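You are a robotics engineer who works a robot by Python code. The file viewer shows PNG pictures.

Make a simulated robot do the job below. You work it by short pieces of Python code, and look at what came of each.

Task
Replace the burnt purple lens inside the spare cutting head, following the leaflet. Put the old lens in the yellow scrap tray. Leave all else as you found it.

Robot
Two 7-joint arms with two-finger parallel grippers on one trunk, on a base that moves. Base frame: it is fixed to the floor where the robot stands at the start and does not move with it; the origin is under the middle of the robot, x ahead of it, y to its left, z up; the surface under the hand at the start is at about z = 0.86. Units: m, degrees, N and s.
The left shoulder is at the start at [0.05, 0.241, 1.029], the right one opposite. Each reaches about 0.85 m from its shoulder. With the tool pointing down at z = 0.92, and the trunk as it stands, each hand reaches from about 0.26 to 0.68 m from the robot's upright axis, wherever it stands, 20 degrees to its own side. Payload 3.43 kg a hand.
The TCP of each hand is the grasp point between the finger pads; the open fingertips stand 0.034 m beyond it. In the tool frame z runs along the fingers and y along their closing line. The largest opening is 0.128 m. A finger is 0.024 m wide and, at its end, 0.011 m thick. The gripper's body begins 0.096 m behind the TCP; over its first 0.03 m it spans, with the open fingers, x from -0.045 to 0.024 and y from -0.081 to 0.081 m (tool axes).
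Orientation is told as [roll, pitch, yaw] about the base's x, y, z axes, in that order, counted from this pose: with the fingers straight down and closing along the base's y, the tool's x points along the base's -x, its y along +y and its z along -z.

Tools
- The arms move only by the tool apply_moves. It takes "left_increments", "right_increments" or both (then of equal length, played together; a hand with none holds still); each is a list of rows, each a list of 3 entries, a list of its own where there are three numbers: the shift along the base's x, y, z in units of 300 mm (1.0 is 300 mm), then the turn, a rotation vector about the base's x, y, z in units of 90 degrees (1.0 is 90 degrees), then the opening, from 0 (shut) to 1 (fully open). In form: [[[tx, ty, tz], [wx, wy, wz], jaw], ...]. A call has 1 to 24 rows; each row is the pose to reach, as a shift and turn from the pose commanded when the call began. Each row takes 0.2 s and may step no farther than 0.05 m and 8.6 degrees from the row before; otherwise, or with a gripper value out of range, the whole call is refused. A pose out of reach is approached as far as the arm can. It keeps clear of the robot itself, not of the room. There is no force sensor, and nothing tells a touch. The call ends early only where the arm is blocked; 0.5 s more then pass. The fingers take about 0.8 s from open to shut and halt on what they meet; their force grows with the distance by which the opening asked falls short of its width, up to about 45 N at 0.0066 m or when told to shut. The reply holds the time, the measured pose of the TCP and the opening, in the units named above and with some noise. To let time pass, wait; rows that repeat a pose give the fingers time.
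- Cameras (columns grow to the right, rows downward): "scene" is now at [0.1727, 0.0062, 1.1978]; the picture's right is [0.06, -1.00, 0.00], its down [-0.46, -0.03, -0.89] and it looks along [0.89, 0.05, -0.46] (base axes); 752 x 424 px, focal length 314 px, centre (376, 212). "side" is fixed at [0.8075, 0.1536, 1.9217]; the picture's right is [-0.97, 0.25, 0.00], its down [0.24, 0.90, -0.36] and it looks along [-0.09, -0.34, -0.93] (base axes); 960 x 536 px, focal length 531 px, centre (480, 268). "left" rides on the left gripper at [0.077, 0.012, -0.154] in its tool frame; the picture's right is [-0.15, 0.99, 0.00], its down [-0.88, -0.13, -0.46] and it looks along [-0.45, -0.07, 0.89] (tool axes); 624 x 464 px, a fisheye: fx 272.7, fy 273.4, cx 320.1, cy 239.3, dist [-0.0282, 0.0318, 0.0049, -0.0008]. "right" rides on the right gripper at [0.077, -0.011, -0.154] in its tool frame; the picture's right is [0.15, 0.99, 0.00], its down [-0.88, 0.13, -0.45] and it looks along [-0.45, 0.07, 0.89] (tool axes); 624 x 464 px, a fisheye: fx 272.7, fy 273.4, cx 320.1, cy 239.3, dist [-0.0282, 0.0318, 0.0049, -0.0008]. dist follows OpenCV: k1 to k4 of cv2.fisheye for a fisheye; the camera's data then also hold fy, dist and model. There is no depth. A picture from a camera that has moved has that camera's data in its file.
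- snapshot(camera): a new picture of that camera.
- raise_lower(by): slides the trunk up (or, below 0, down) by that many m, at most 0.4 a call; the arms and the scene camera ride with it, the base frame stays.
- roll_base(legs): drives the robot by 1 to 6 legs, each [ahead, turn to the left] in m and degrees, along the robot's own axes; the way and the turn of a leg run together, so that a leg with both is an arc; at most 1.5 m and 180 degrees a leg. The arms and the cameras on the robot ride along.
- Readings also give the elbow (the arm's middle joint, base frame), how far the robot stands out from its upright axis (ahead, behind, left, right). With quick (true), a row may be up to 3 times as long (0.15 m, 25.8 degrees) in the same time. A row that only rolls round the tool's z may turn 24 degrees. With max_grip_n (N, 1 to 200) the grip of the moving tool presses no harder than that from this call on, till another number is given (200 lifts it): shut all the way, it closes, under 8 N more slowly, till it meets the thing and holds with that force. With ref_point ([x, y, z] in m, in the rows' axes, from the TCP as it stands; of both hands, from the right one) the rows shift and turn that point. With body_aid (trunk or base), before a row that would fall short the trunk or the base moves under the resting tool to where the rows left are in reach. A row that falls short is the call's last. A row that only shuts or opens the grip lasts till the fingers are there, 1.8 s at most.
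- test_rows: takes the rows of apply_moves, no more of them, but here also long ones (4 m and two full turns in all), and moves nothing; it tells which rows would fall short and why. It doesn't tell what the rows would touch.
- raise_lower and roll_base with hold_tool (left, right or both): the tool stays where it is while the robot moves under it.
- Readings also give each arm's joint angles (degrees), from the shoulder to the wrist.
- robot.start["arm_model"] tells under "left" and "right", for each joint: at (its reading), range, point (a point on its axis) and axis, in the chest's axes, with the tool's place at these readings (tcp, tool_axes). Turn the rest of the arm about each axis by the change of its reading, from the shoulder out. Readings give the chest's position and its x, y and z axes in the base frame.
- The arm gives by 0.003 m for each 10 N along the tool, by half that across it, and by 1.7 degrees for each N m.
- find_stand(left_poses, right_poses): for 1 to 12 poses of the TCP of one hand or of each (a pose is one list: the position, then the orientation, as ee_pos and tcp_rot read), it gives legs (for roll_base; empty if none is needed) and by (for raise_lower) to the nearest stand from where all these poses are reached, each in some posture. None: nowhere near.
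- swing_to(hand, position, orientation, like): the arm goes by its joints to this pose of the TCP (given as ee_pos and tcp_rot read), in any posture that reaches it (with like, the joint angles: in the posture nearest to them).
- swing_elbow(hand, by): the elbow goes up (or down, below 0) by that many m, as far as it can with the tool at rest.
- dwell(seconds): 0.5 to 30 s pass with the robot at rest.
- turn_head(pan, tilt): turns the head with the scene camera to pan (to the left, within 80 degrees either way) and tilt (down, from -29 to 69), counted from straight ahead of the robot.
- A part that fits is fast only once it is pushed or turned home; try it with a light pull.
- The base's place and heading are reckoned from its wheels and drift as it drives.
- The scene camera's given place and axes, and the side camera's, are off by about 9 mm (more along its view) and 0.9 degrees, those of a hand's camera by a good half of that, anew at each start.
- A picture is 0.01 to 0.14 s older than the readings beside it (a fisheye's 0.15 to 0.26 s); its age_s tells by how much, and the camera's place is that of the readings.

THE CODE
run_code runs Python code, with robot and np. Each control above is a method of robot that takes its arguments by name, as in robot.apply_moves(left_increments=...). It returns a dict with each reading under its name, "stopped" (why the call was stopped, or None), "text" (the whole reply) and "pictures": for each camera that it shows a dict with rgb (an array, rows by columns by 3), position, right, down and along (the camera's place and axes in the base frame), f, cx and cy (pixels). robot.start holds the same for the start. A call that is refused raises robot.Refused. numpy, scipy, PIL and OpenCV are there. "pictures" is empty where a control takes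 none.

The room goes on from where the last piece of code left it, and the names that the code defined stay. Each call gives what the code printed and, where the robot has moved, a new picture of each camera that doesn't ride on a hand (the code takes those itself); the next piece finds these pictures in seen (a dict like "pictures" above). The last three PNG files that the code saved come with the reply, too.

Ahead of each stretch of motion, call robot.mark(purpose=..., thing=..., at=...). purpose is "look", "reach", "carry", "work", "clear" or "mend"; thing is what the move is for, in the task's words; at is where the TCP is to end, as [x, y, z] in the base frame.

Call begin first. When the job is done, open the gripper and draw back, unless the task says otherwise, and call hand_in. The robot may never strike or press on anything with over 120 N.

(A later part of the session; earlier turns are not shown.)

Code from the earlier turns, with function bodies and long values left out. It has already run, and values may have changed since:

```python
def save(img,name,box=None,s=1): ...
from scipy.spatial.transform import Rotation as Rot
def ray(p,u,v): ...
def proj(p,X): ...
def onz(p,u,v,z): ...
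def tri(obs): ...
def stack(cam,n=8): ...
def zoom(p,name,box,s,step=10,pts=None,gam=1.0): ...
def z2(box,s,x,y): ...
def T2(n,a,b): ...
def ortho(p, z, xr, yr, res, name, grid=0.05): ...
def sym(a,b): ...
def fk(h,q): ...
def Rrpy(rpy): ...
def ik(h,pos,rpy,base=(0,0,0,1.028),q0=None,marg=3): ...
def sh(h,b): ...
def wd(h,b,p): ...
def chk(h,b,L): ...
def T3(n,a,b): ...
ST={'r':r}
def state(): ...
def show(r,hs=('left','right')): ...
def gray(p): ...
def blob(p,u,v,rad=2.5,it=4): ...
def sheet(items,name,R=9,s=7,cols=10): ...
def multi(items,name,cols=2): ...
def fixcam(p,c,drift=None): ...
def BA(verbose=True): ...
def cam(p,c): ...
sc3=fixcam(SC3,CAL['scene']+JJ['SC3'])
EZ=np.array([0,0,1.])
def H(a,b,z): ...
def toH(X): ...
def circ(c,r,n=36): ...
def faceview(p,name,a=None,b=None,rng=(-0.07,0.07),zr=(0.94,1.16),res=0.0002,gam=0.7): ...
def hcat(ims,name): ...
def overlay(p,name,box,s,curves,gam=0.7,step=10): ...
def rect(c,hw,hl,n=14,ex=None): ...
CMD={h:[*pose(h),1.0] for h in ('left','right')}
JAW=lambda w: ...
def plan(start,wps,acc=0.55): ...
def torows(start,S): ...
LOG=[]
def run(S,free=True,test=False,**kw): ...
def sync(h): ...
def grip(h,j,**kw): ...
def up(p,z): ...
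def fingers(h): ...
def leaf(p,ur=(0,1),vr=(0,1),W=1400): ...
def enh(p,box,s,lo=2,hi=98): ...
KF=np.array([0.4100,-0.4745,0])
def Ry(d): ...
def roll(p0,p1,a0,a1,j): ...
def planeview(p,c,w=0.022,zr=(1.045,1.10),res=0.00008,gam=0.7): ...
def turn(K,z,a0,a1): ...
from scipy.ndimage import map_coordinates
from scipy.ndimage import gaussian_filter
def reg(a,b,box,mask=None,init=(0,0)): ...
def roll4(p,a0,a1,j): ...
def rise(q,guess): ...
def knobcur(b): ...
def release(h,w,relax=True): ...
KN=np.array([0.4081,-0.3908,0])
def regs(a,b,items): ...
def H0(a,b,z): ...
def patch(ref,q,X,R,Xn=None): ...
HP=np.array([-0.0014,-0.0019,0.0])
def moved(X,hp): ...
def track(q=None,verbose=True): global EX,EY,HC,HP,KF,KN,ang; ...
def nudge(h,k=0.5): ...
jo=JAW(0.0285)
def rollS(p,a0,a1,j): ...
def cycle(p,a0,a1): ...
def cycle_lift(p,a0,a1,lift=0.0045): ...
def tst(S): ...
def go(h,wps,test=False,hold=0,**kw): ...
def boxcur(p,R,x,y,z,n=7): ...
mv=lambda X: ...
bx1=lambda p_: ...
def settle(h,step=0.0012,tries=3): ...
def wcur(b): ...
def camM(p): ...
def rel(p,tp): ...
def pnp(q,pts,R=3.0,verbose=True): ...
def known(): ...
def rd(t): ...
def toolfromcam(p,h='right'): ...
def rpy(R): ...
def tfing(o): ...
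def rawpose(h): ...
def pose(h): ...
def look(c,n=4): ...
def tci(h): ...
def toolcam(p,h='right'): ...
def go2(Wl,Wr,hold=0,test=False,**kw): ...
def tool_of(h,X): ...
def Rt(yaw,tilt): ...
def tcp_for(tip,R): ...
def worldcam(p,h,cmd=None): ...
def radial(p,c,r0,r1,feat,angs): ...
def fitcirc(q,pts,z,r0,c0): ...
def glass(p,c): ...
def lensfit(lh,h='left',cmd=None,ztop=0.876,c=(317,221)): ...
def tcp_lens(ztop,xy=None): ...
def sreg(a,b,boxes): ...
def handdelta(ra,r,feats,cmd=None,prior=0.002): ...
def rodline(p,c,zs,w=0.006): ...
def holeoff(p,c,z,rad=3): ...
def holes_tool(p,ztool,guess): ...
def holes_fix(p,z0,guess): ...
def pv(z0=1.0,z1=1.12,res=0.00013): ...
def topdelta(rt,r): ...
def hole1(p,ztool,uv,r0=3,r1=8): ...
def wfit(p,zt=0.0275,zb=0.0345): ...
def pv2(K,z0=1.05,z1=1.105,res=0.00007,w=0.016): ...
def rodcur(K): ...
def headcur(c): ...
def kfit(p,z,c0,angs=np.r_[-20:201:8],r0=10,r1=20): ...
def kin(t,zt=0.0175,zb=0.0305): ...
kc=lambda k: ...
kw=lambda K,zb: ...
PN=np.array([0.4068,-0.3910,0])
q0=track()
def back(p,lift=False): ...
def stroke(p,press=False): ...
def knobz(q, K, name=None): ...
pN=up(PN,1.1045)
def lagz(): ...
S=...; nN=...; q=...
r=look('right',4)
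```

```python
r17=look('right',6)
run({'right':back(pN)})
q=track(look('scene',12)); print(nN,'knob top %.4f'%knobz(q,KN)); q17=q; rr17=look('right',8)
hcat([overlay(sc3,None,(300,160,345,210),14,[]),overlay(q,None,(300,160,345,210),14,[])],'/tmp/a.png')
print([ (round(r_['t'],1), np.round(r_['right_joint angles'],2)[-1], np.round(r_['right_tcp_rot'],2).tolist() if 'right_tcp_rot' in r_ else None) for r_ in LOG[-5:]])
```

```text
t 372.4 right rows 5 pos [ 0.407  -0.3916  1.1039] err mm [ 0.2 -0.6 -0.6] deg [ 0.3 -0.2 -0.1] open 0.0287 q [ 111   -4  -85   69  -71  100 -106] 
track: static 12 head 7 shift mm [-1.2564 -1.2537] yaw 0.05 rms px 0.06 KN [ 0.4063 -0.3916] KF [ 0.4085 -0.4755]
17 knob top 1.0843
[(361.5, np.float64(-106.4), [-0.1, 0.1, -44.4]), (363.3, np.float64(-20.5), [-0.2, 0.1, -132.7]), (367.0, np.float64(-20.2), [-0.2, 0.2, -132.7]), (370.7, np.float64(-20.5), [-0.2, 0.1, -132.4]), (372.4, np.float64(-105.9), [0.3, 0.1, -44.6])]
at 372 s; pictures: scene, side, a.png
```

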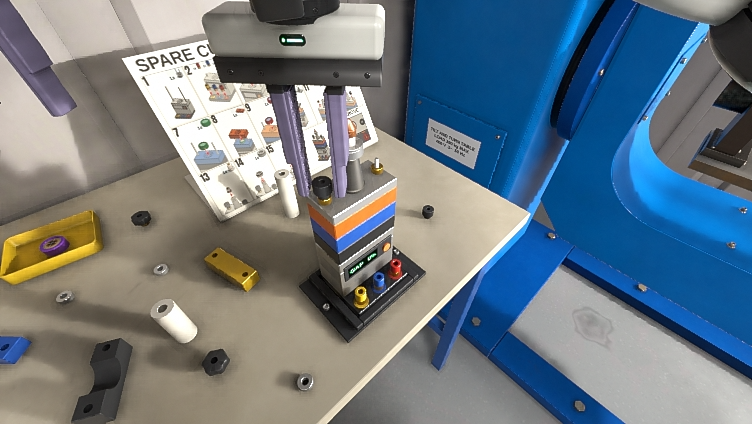

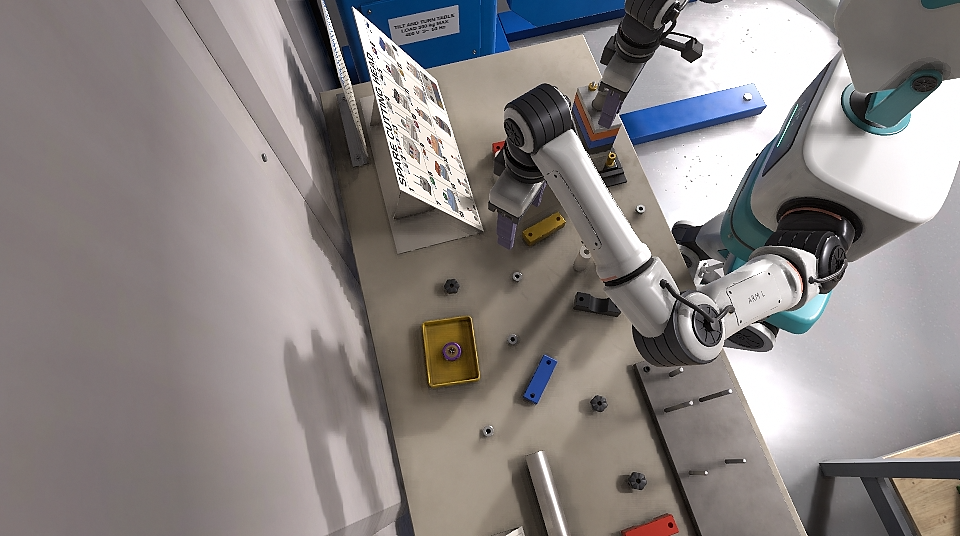

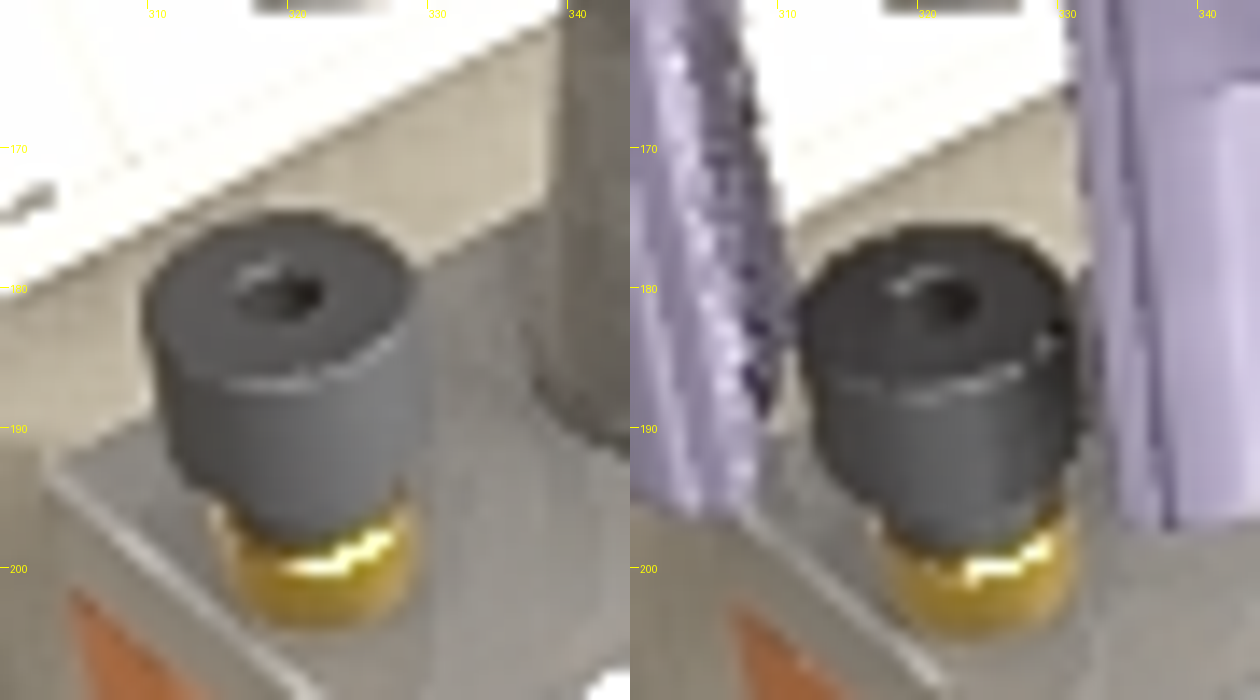

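```python
run({'right':stroke(pN)}); nN+=1
y0=HP[2]; q=track(); print(nN,'lag %.2f'%lagz(),'head yaw change %.2f'%np.degrees(HP[2]-y0), ST['r']['right_tcp_rot'])
r18=look('right',6)
sreg(r17,r18,{'knob':(305,212,328,238),'hole':(309,214,324,229),'yellow':(280,175,292,195),'edge':(322,168,345,190),'cone':(320,240,335,262)})
zoom(r18,'/tmp/a.png',(0,0,624,464),2,50,gam=0.8)
```

```text
t 374.2 right rows 5 pos [ 0.4076 -0.3916  1.1035] err mm [ 0.8 -0.6 -1. ] deg [-0.   0.   0.4] open 0.0207 q [118  -4 -95  68 -62  94 -21] 
track: static 12 head 7 shift mm [-1.2547 -1.0847] yaw 0.02 rms px 0.07 KN [ 0.4064 -0.3914] KF [ 0.4085 -0.4754]
18 lag 0.39 head yaw change -0.03 [-0.1, 0.0, -132.3]
   knob [-0.01  0.18]
   hole [-0.1   0.33]
   yellow [-1.19 -1.36]
   edge [0.64 0.86]
   cone [-2.17  0.65]
at 374 s; pictures: scene, side, a.png
```

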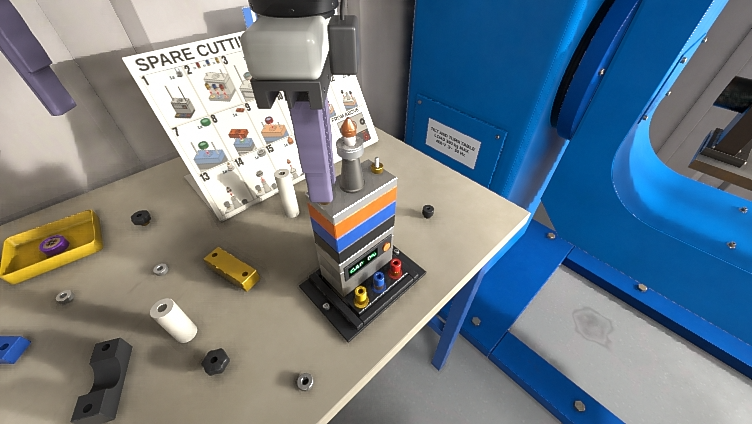

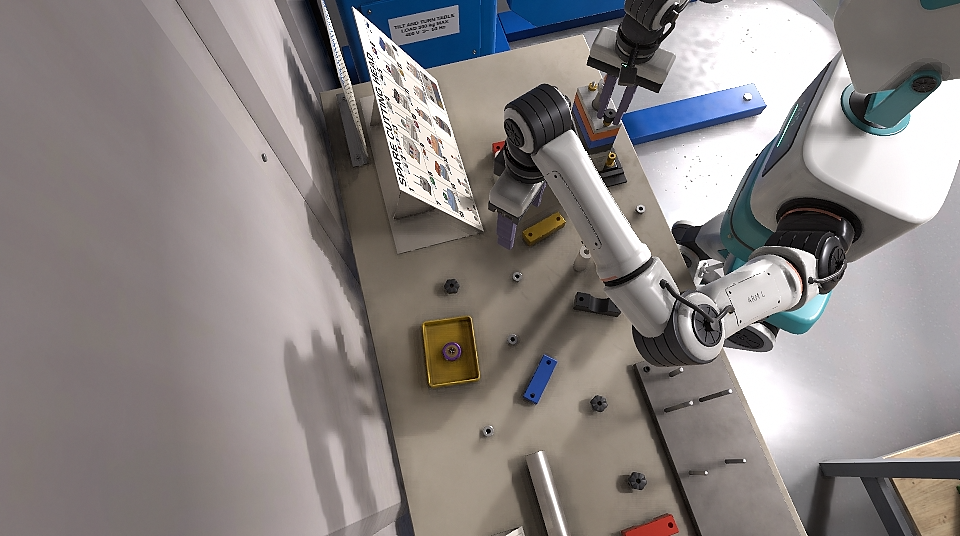

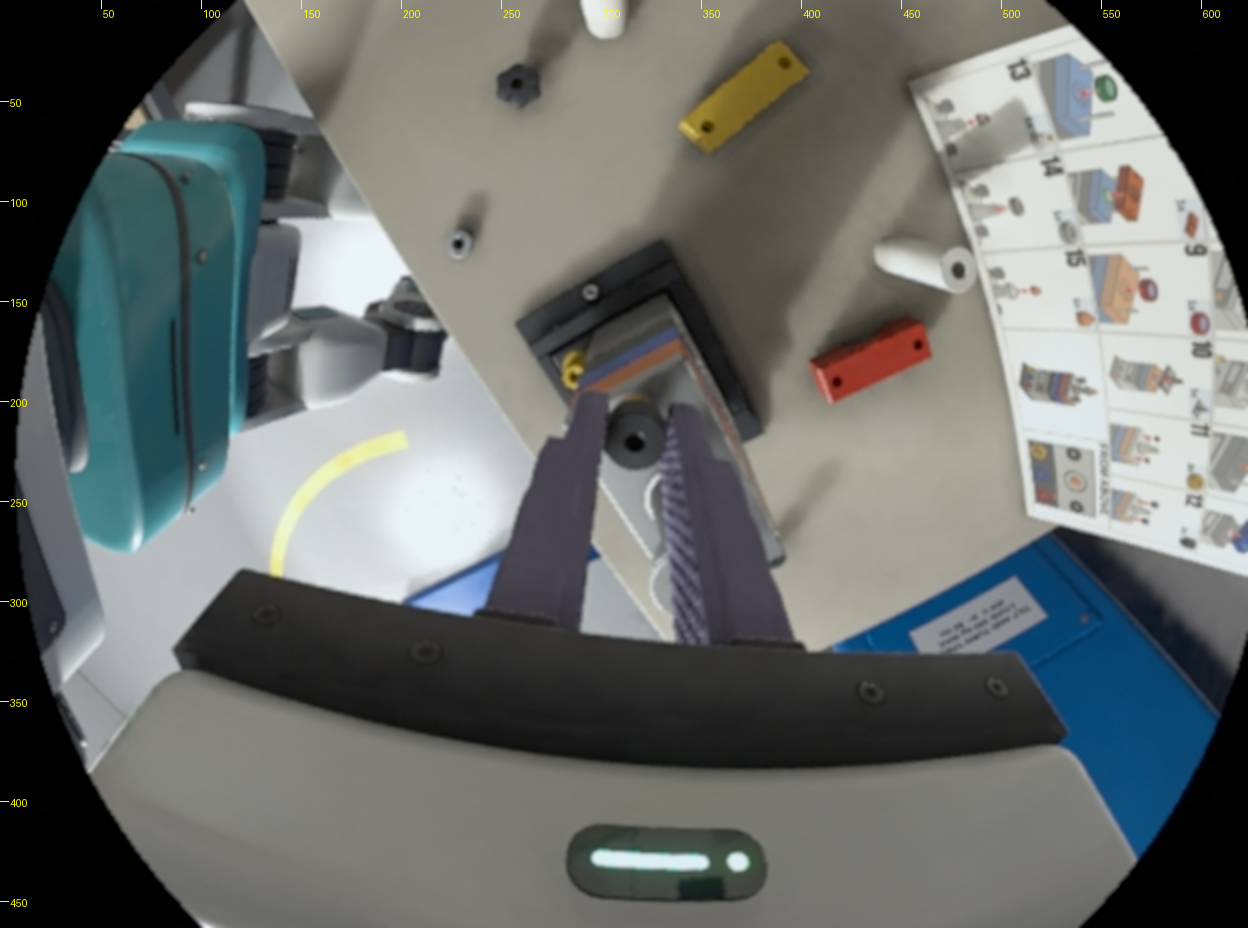

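```python
z0=pose('right')[0][2]; rA=look('right',4)
run({'right':[(pN+[0,0,0.0015],Ry(-44),0.0),(pN+[0,0,0.003],Ry(-44),0.0)]})
rB=look('right',4); print('hand rose mm',(pose('right')[0][2]-z0)*1000)
sreg(rA,rB,{'knob':(305,212,328,238),'plate edge':(322,168,345,190),'bolt':(287,138,303,153),'redbar':(405,160,465,200)})
q=track()
```

```text
t 374.8 right rows 2 pos [ 0.4076 -0.3916  1.1035] err mm [ 0.8 -0.6 -4. ] deg [-0.   0.1  0.3] open 0.0205 q [118  -4 -95  69 -62  94 -21] 
hand rose mm 0.009099028733805525
   knob [-0.11 -0.44]
   plate edge [-1.23 -1.76]
   bolt [-1.21  1.8 ]
   redbar [  2.12 -11.27]
track: static 12 head 7 shift mm [-1.2001 -1.1585] yaw -0.01 rms px 0.06 KN [ 0.4065 -0.3915] KF [ 0.4085 -0.4754]
at 375 s; pictures: scene, side
```

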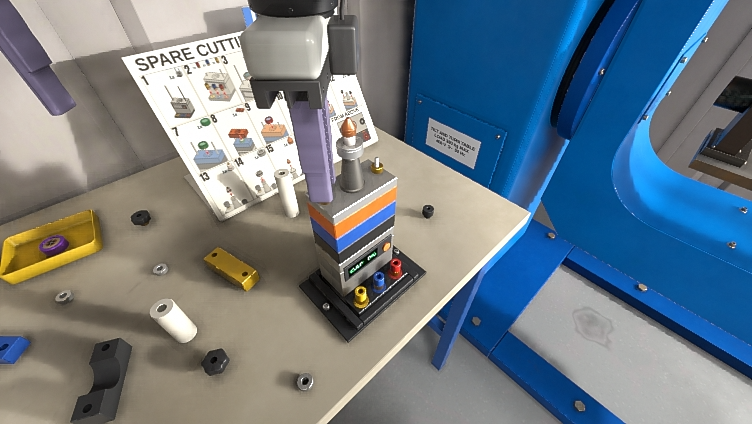

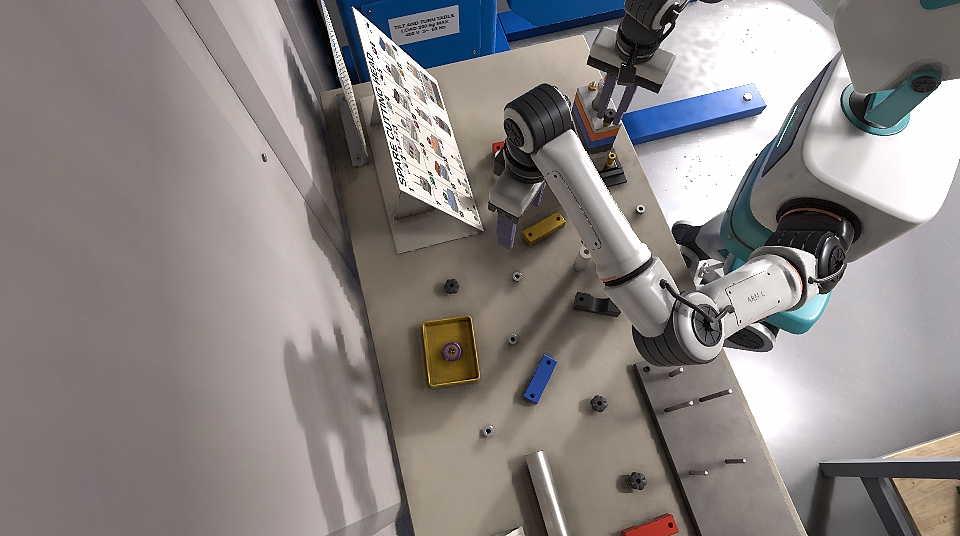

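```python
robot.mark(purpose='clear',thing='black knob',at=up(PN,1.2).tolist())
run({'right':[(pN,Ry(-44),0.0),(pN,Ry(-44),jo)]})
FK=np.array([0.4175,-0.6195,0.9005])
robot.mark(purpose='reach',thing='black knob',at=FK.tolist())
W=[dict(p=up(PN,1.135),v=0.12,r=0.0,R=Ry(-38)),dict(p=up(PN,1.215),r=0.03,R=Ry(-25)),dict(p=[0.411,-0.50,1.21],r=0.04,R=Ry(0),j=JAW(0.036)),dict(p=up(FK,1.04),r=0.05,R=Ry(38)),dict(p=up(FK,0.96),R=Ry(44),r=0.0),dict(p=up(FK,0.925),v=0.15)]
S=plan(CMD['right'],W)
print([ (np.round(s[0],3).tolist()) for s in S])
go('right',W,hold=2)
r=look('right',6); rw=worldcam(r,'right'); q=track(look('scene',10)); print('near knob top %.4f'%knobz(q,KN))
x=kfit(rw,0.883,FK,np.r_[20:161:8]); x2=kfit(rw,0.870,FK,np.r_[215:300:8])
hcat([overlay(rw,None,(270,160,370,260),7,kw(FK,0.861)),overlay(q,None,(300,110,405,230),6,[])],'/tmp/a.png')
```

```text
t 375.7 right rows 2 pos [ 0.4077 -0.3925  1.1054] err mm [ 0.9 -1.5  0.9] deg [ 0.   0.1 -0.2] open 0.0285 q [118  -4 -95  68 -62  94 -21] 
[[0.407, -0.391, 1.114], [0.407, -0.391, 1.134], [0.407, -0.391, 1.168], [0.407, -0.401, 1.209], [0.408, -0.426, 1.213], [0.409, -0.46, 1.212], [0.411, -0.5, 1.2], [0.412, -0.522, 1.179], [0.414, -0.546, 1.145], [0.415, -0.571, 1.109], [0.416, -0.596, 1.074], [0.417, -0.609, 1.052], [0.417, -0.619, 1.007], [0.418, -0.62, 0.964], [0.418, -0.62, 0.936], [0.418, -0.62, 0.925]]
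t 379.4 right rows 18 pos [ 0.4162 -0.6197  0.9258] err mm [-1.3 -0.2  0.8] deg [0.3 0.2 0.1] open 0.0354 q [  92    5  -97   46  -84   87 -141] 
track: static 11 head 7 shift mm [-1.2385 -1.1561] yaw -0.00 rms px 0.06 KN [ 0.4064 -0.3915] KF [ 0.4085 -0.4754]
near knob top 1.0846
knob top at z 0.883 [ 419.3  -620.54   10.54] sd 0.07
knob top at z 0.87 [ 418.51 -620.15   10.13] sd 0.04
at 379 s; pictures: scene, side, a.png
```

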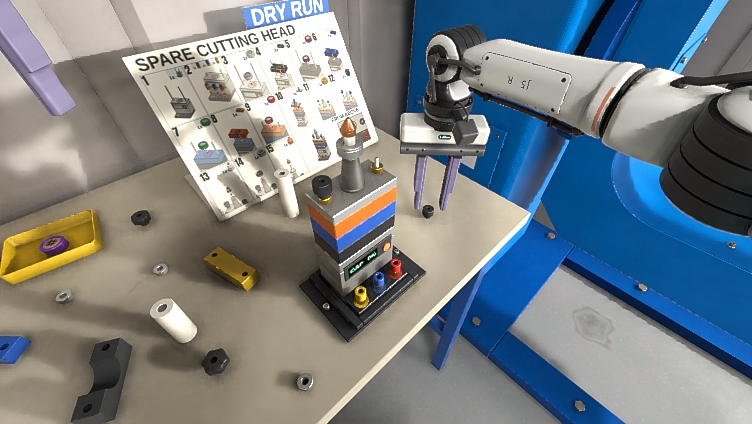

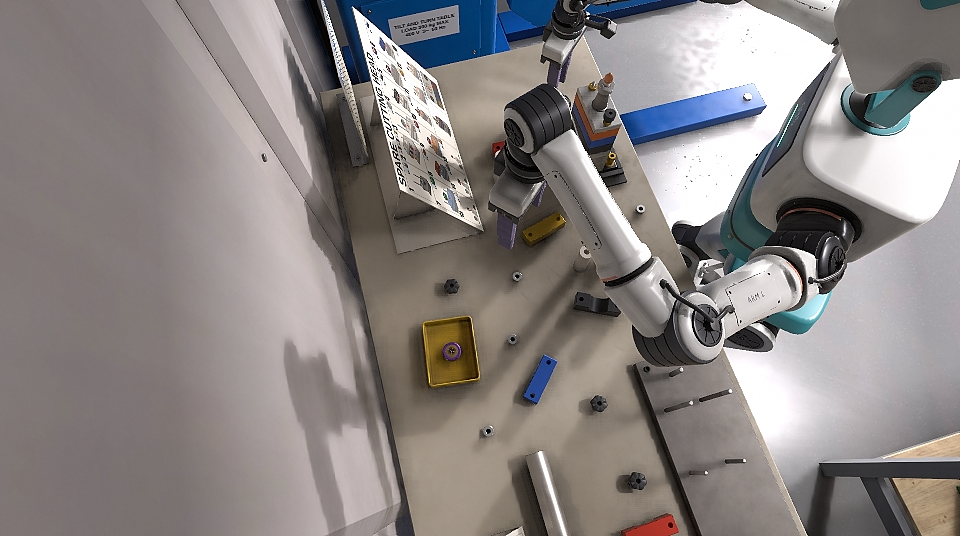

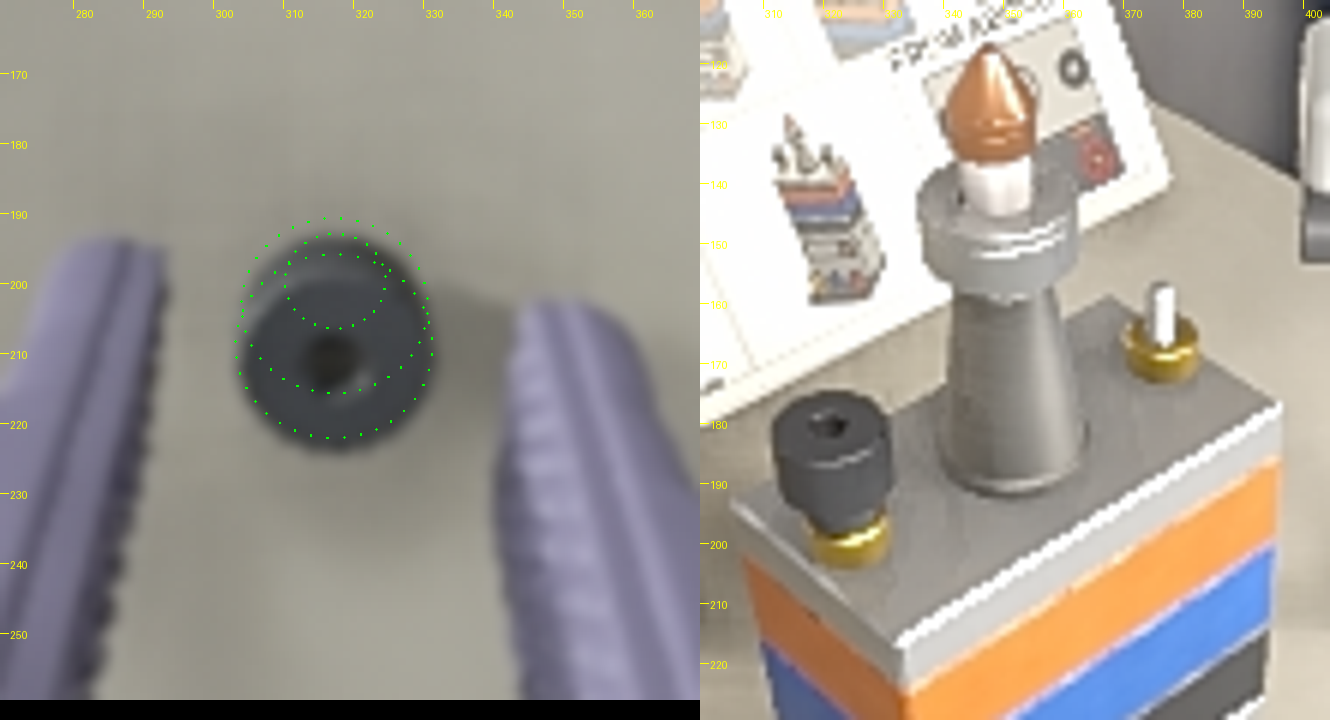

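```python
FK2=np.array([0.4189,-0.6203,0.9005])
go('right',[dict(p=FK2,v=0.06,j=JAW(0.03))])
grip('right',0.0,max_grip_n=200)
r=look('right',6); k=kin(toolcam(r))
assert 0.0195<ST['r']['right_opening']<0.0215 and np.hypot(k[0],k[1])<0.002 and abs(k[2]-0.0107)<0.0006
KFk=np.array([0.4083,-0.4752,0])
PK=up(KFk-Ry(44)@np.array([k[0],k[1],0]),1.120)
robot.mark(purpose='carry',thing='black knob',at=up(PK,1.106).tolist())
W=[dict(p=up(FK2,0.925),v=0.1,r=0.0),dict(p=up(FK2,1.02),r=0.04),dict(p=[0.412,-0.56,1.13],r=0.04),dict(p=up(PK,1.135),r=0.012,v=0.16),dict(p=PK,v=0.05)]
go('right',W,hold=2)
r=look('right',6); q=track(); l=look('left',6); lw=worldcam(l,'left'); rw=worldcam(r,'right')
pv2(KF,1.05,1.11,0.00007,0.02)
hcat([overlay(rw,None,(280,175,355,250),9,rodcur(KFk)+wcur(up(KFk,1.055))),overlay(q,None,(350,125,405,185),11,kw(KF,1.0805)+rodcur(KF))],'/tmp/b.png')
```

```text
t 380.4 right rows 3 pos [ 0.4188 -0.6209  0.901 ] err mm [-0.1 -0.6  0.5] deg [ 0.4  0.2 -0. ] open 0.0303 q [  90    4  -98   44  -85   85 -142] 
t 381.2 right rows 1 pos [ 0.4176 -0.6208  0.9018] err mm [-1.3 -0.5  1.3] deg [-0.1 -0.2 -0.1] open 0.0206 q [  90    5  -98   45  -85   84 -141] 
knob in tool mm [-0.04  0.05 10.73] sd 0.07
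t 384.1 right rows 14 pos [ 0.4083 -0.4761  1.1196] err mm [ 0.1 -0.9 -0.4] deg [0.3 0.1 0. ] open 0.0206 q [ 113    1  -90   61  -70  101 -120] 
track: static 12 head 7 shift mm [-1.2519 -1.3095] yaw -0.06 rms px 0.05 KN [ 0.4064 -0.3916] KF [ 0.4084 -0.4756]
at 384 s; pictures: scene, side, a.png, b.png
```

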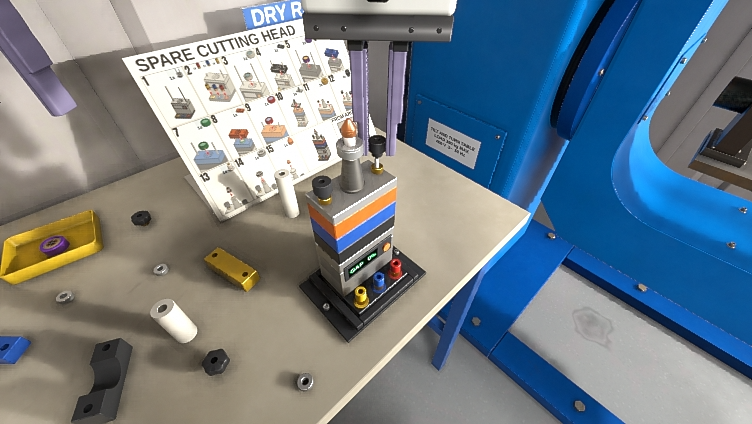

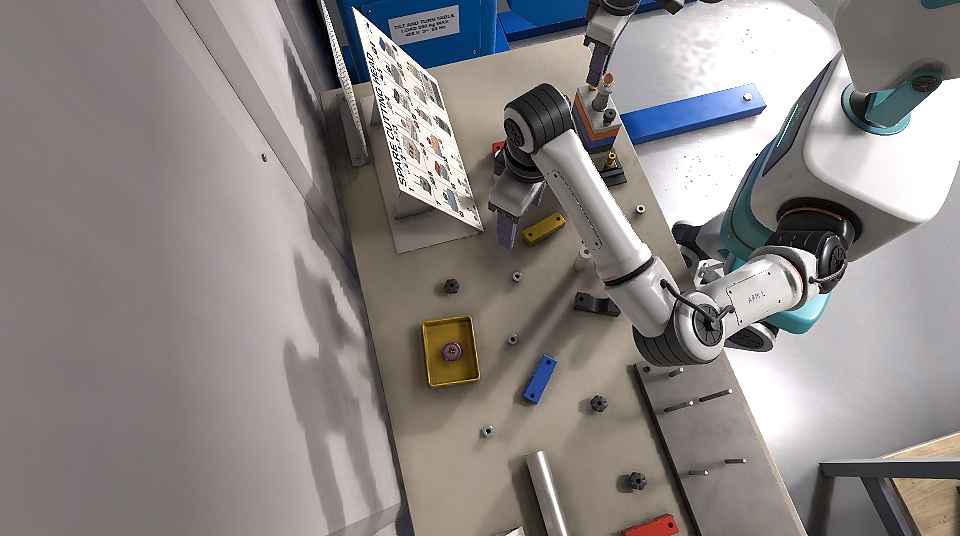

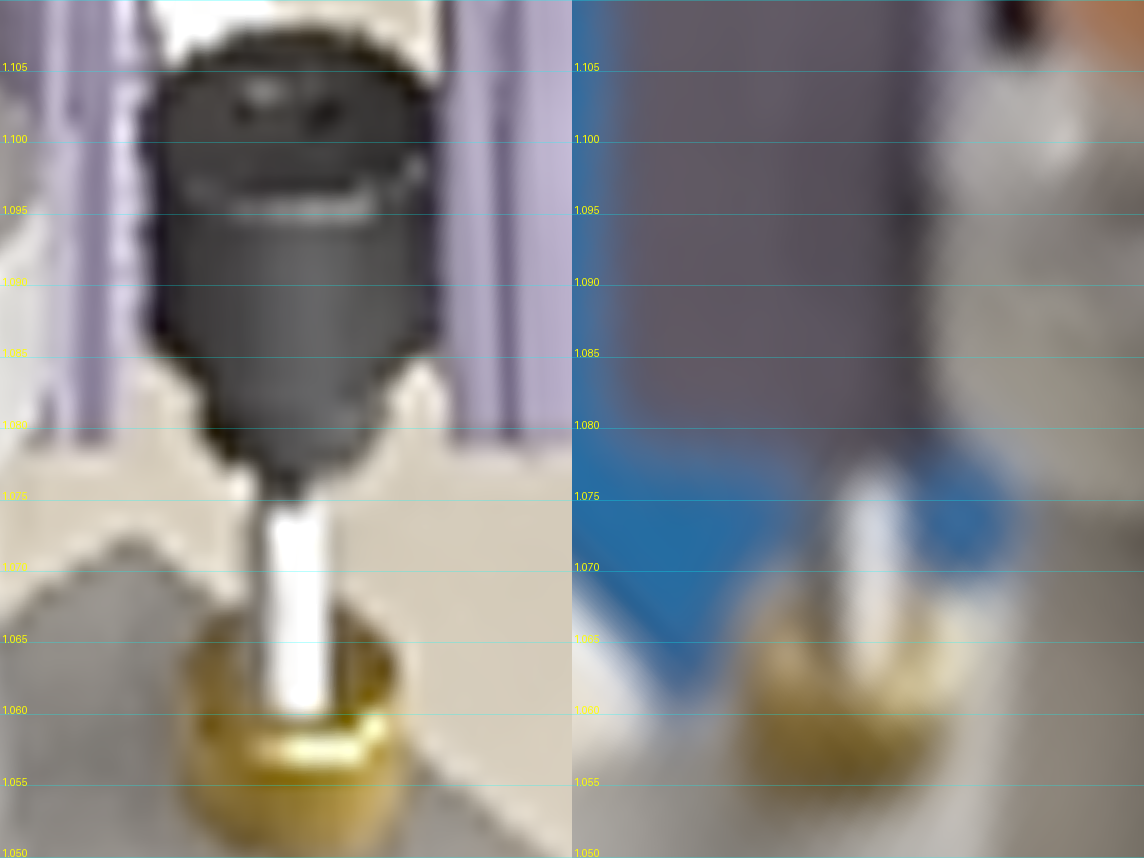

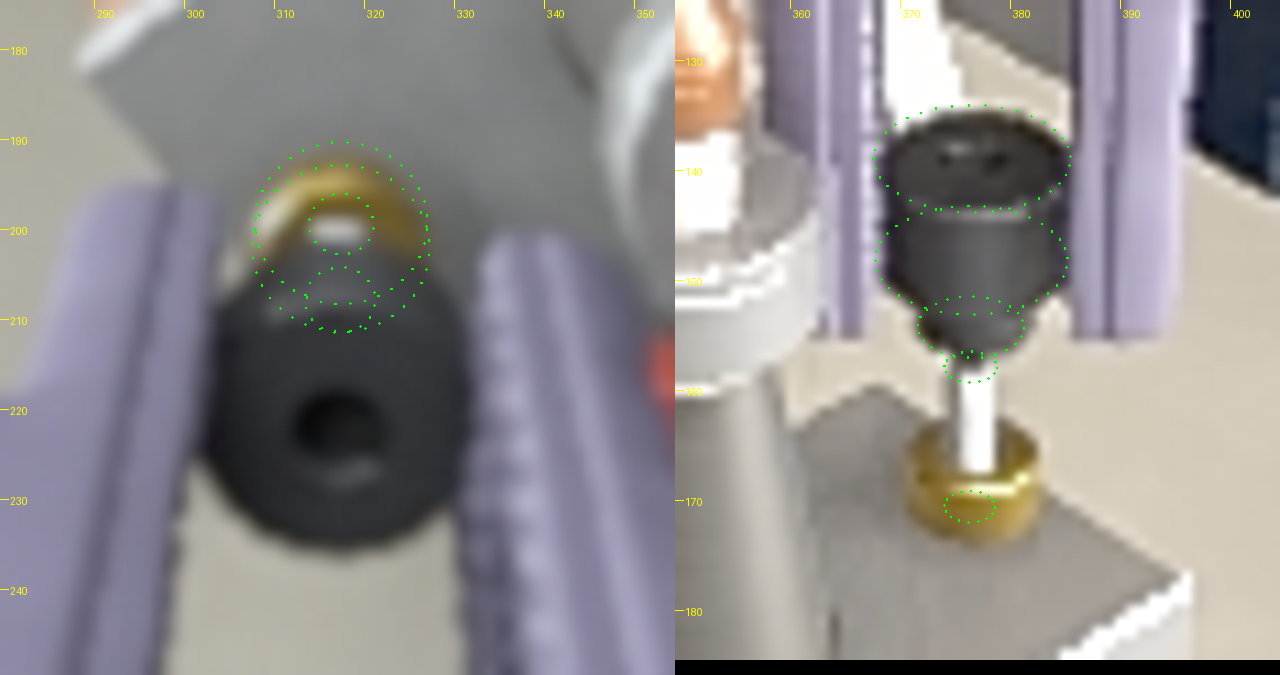

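```python
PK2=PK+[0.0002,-0.00015,0]
go('right',[dict(p=up(PK2,1.1165),v=0.015,r=0.0),dict(p=up(PK2,1.1100),v=0.012)],hold=1)
r=look('right',6); q=track(); print('knob top %.4f'%(knobz(q,KF)))
hcat([overlay(toolcam(r),None,(280,175,355,250),9,kc(k)),overlay(q,None,(350,125,405,185),11,kw(KF,1.0705)+rodcur(KF))],'/tmp/b.png')
```

```text
t 385.5 right rows 6 pos [ 0.4077 -0.4763  1.1101] err mm [-0.8 -0.9  0.1] deg [ 0.2  0.  -0. ] open 0.0206 q [ 112    1  -91   62  -70  100 -119] 
track: static 12 head 7 shift mm [-1.2282 -1.3398] yaw -0.06 rms px 0.04 KN [ 0.4065 -0.3916] KF [ 0.4084 -0.4756]
knob top 1.0921
at 386 s; pictures: scene, side, b.png
```

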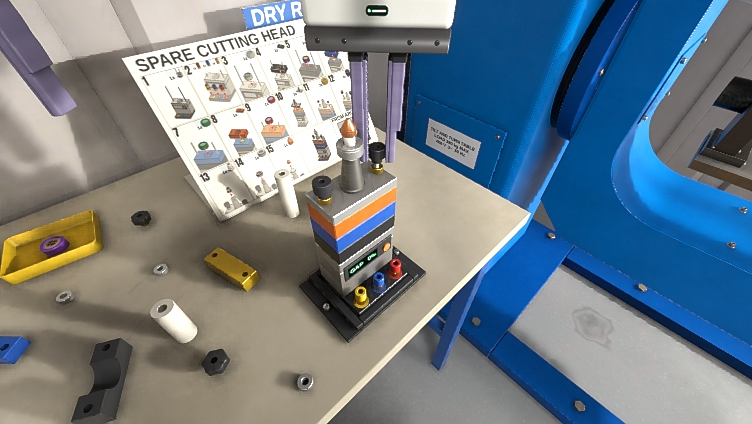

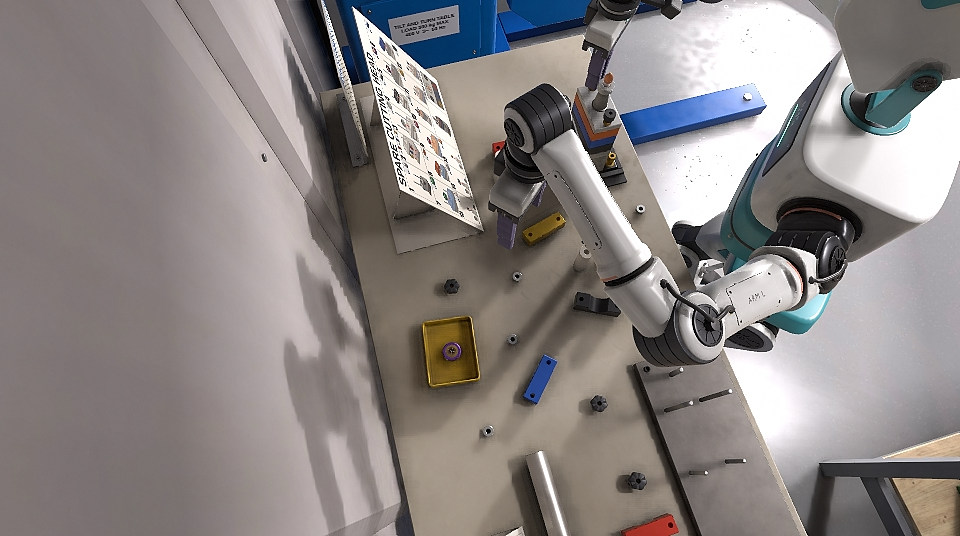

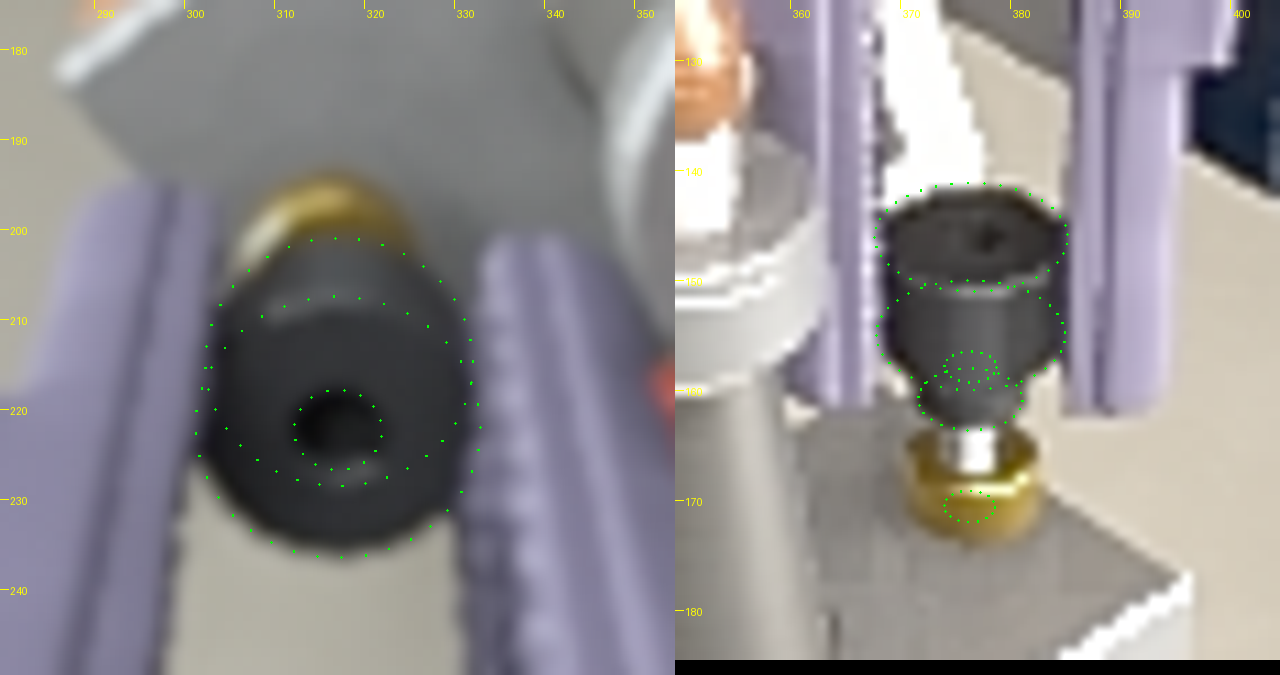

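```python
PF=np.array([0.4084,-0.4753,0])
robot.mark(purpose='work',thing='black knob',at=up(PF,1.1035).tolist())
go('right',[dict(p=up(PF,1.1035),v=0.012)])
q0=track(); print('start',knobz(q0,KF),'original',knobz(sc3,KF+[0.0010,0.0013,0]))
pF=up(PF,1.1053); pS=up(PF,1.1033); nF=0
run({'right':[(pS,Ry(37),0.0)]+rollS(pS,37,-44,0.0)+back(pF,True)+stroke(pF,True)+back(pF,True)}); nF+=2
q=track(); print(nF,knobz(q,KF))
run({'right':(stroke(pF,True)+back(pF,True))*2}); nF+=2
q=track(); print(nF,knobz(q,KF))
hcat([overlay(q0,None,(350,125,405,185),11,kw(KF,1.067)),overlay(q,None,(350,125,405,185),11,kw(KF,1.067))],'/tmp/a.png')
```

```text
t 386.3 right rows 3 pos [ 0.4087 -0.4758  1.1073] err mm [ 0.3 -0.5  3.8] deg [ 0.3  0.1 -0. ] open 0.0206 q [ 112    1  -91   62  -70  100 -119] 
track: static 12 head 7 shift mm [-1.2143 -1.3429] yaw -0.07 rms px 0.05 KN [ 0.4065 -0.3916] KF [ 0.4084 -0.4756]
start 1.0883491872292166 original 1.0845036651075501
t 392.8 right rows 23 pos [ 0.408  -0.4741  1.1047] err mm [-0.4  1.2 -0.6] deg [ 0.2 -0.   0.3] open 0.0286 q [ 111    1  -90   62  -71  100 -119] 
track: static 12 head 7 shift mm [-1.2597 -1.2598] yaw -0.07 rms px 0.09 KN [ 0.4064 -0.3916] KF [ 0.4084 -0.4755]
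2 1.0881309655491782
t 400.2 right rows 24 pos [ 0.4082 -0.4752  1.1059] err mm [-0.2  0.1  0.6] deg [ 0.1  0.2 -0. ] open 0.0287 q [ 111    1  -89   62  -72  101 -118] 
track: static 12 head 7 shift mm [-1.3301 -1.307 ] yaw -0.14 rms px 0.11 KN [ 0.4064 -0.3916] KF [ 0.4083 -0.4756]
4 1.0877216193903358
at 400 s; pictures: scene, side, a.png
```

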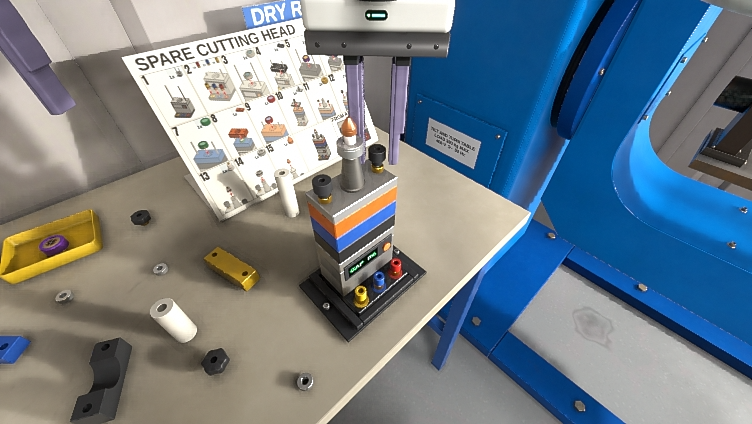

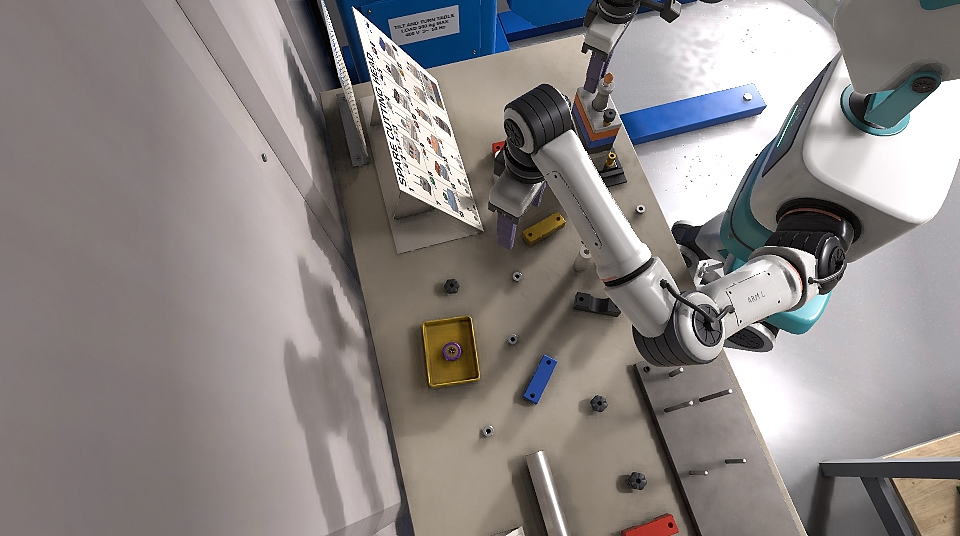

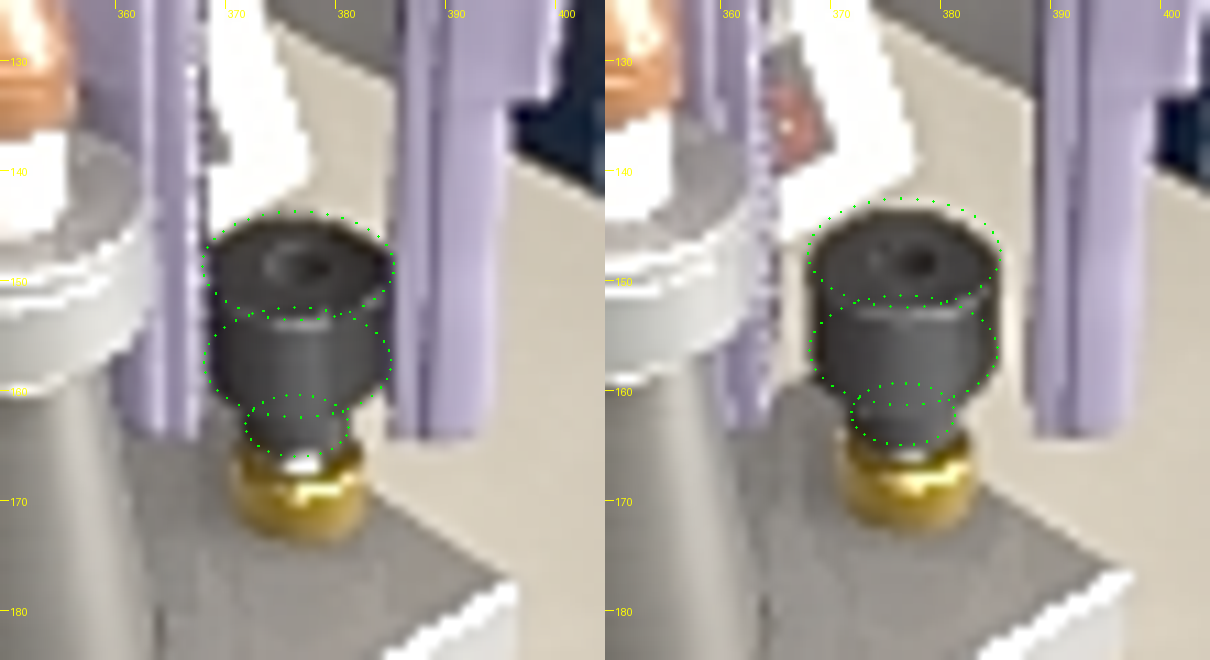

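```python
pF=up(PF,1.1045); zl=1.0877
for i in range(6):
    run({'right':(stroke(pF)+back(pF))*2}); nF+=2
    q=track(); z=knobz(q,KF); print(nF,'knob top %.4f'%z)
    if z<1.0848 or (i==1 and z>1.0873): break
overlay(q,'/tmp/a.png',(350,125,405,185),11,kw(KF,1.063))
```

```text
t 405.8 right rows 20 pos [ 0.408  -0.4751  1.1047] err mm [-0.4  0.2  0.2] deg [ 0.3 -0.   0. ] open 0.0286 q [ 110    2  -89   62  -72  101 -118] 
track: static 12 head 7 shift mm [-1.3116 -1.4281] yaw -0.07 rms px 0.07 KN [ 0.4064 -0.3917] KF [ 0.4083 -0.4757]
6 knob top 1.0869
t 412.5 right rows 20 pos [ 0.4088 -0.4753  1.1053] err mm [0.4 0.  0.8] deg [ 0.1 -0.1  0. ] open 0.0285 q [ 111    2  -89   62  -72  100 -118] 
track: static 12 head 7 shift mm [-1.2941 -1.4486] yaw -0.17 rms px 0.09 KN [ 0.4065 -0.3917] KF [ 0.4083 -0.4757]
8 knob top 1.0866
t 419.0 right rows 20 pos [ 0.4076 -0.475   1.1057] err mm [-0.8  0.3  1.2] deg [ 0.4 -0.1  0.1] open 0.0284 q [ 110    2  -88   63  -73  101 -118] 
track: static 12 head 7 shift mm [-1.2788 -1.5192] yaw -0.19 rms px 0.06 KN [ 0.4065 -0.3918] KF [ 0.4083 -0.4758]
10 knob top 1.0860
t 425.3 right rows 20 pos [ 0.4079 -0.476   1.1048] err mm [-0.5 -0.7  0.3] deg [ 0.1 -0.1  0.1] open 0.0284 q [ 110    2  -88   63  -73  101 -118] 
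track: static 12 head 7 shift mm [-1.3018 -1.754 ] yaw -0.36 rms px 0.06 KN [ 0.4066 -0.392 ] KF [ 0.4081 -0.476 ]
12 knob top 1.0854
t 431.7 right rows 20 pos [ 0.4068 -0.4761  1.1047] err mm [-1.6 -0.8  0.2] deg [ 0.2 -0.  -0. ] open 0.0285 q [ 110    2  -87   62  -73  102 -118] 
track: static 12 head 7 shift mm [-1.387 -1.618] yaw -0.27 rms px 0.10 KN [ 0.4064 -0.3919] KF [ 0.4081 -0.4759]
14 knob top 1.0850
t 438.2 right rows 20 pos [ 0.4081 -0.4764  1.1054] err mm [-0.3 -1.1  0.9] deg [-0.   0.3 -0. ] open 0.0287 q [ 110    1  -88   62  -73  102 -118] 
track: static 12 head 7 shift mm [-1.4139 -1.6741] yaw -0.40 rms px 0.12 KN [ 0.4065 -0.392 ] KF [ 0.408 -0.476]
16 knob top 1.0844
at 438 s; pictures: scene, side, a.png
```

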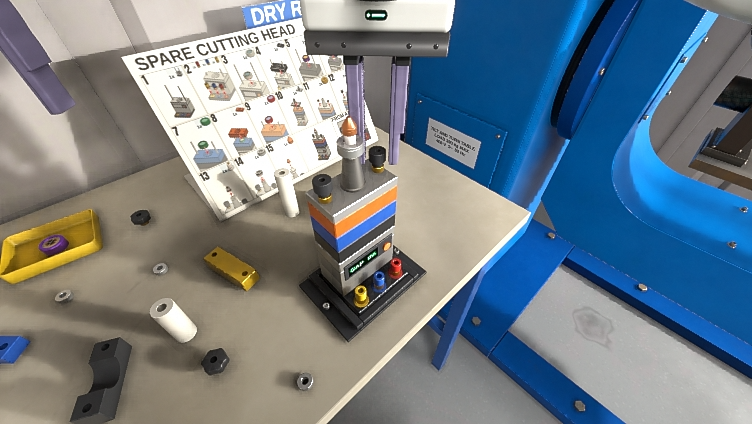

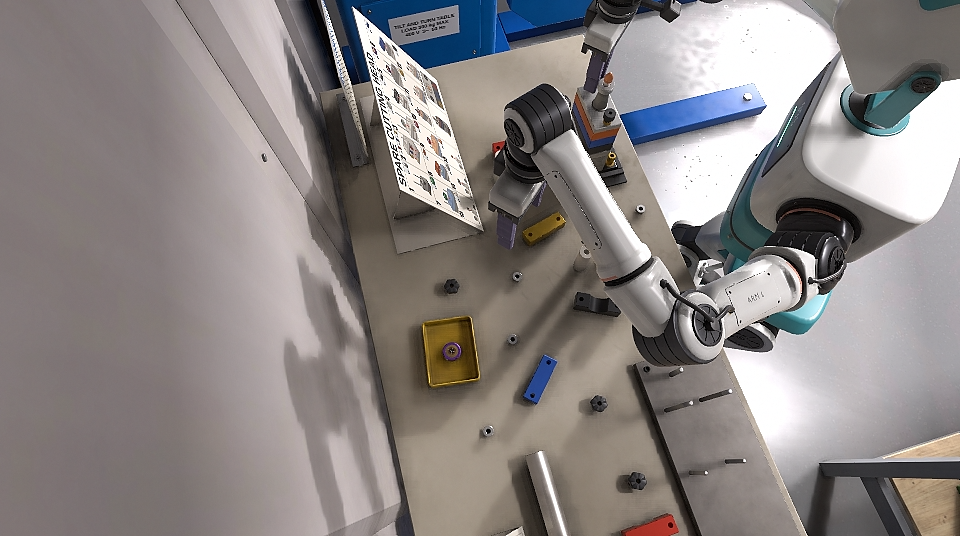

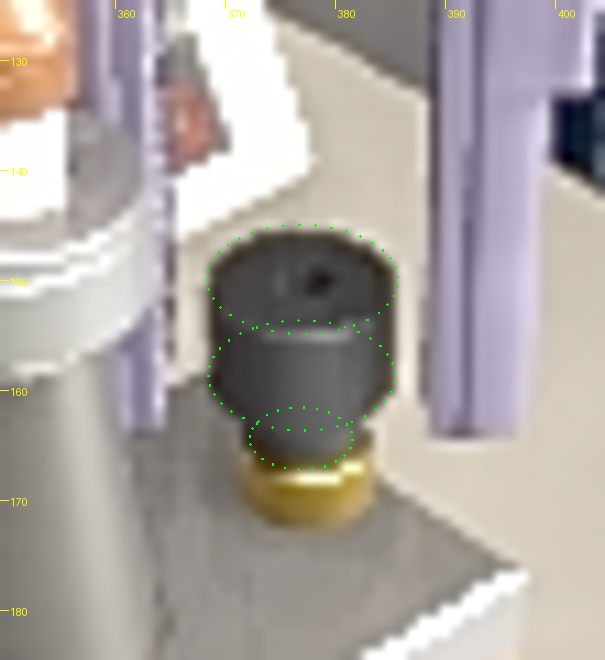

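```python
S=stroke(pF)
for i in range(2):
    run({'right':S}); nF+=1
    y0=HP[2]; q=track(); lg=lagz(); print(nF,'lag %.2f'%lg,'head yaw change %.2f'%np.degrees(HP[2]-y0),ST['r']['right_tcp_rot'],'open',ST['r']['right_opening'])
    if lg>0.33 and ST['r']['right_tcp_rot'][2]>-132.35: break
    S=back(pF)+stroke(pF)
r=look('right',4); overlay(toolcam(r),'/tmp/a.png',(270,165,365,260),8,[])
```

```text
t 440.1 right rows 5 pos [ 0.4093 -0.4754  1.1049] err mm [ 0.9 -0.1  0.4] deg [0.1 0.  0.4] open 0.0202 q [114   1 -94  62 -67  98 -32] 
track: static 12 head 7 shift mm [-1.3442 -1.7858] yaw -0.43 rms px 0.09 KN [ 0.4066 -0.3921] KF [ 0.408  -0.4761]
17 lag 0.38 head yaw change -0.03 [-0.2, 0.2, -132.3] open 0.0202
at 440 s; pictures: scene, side, a.png
```

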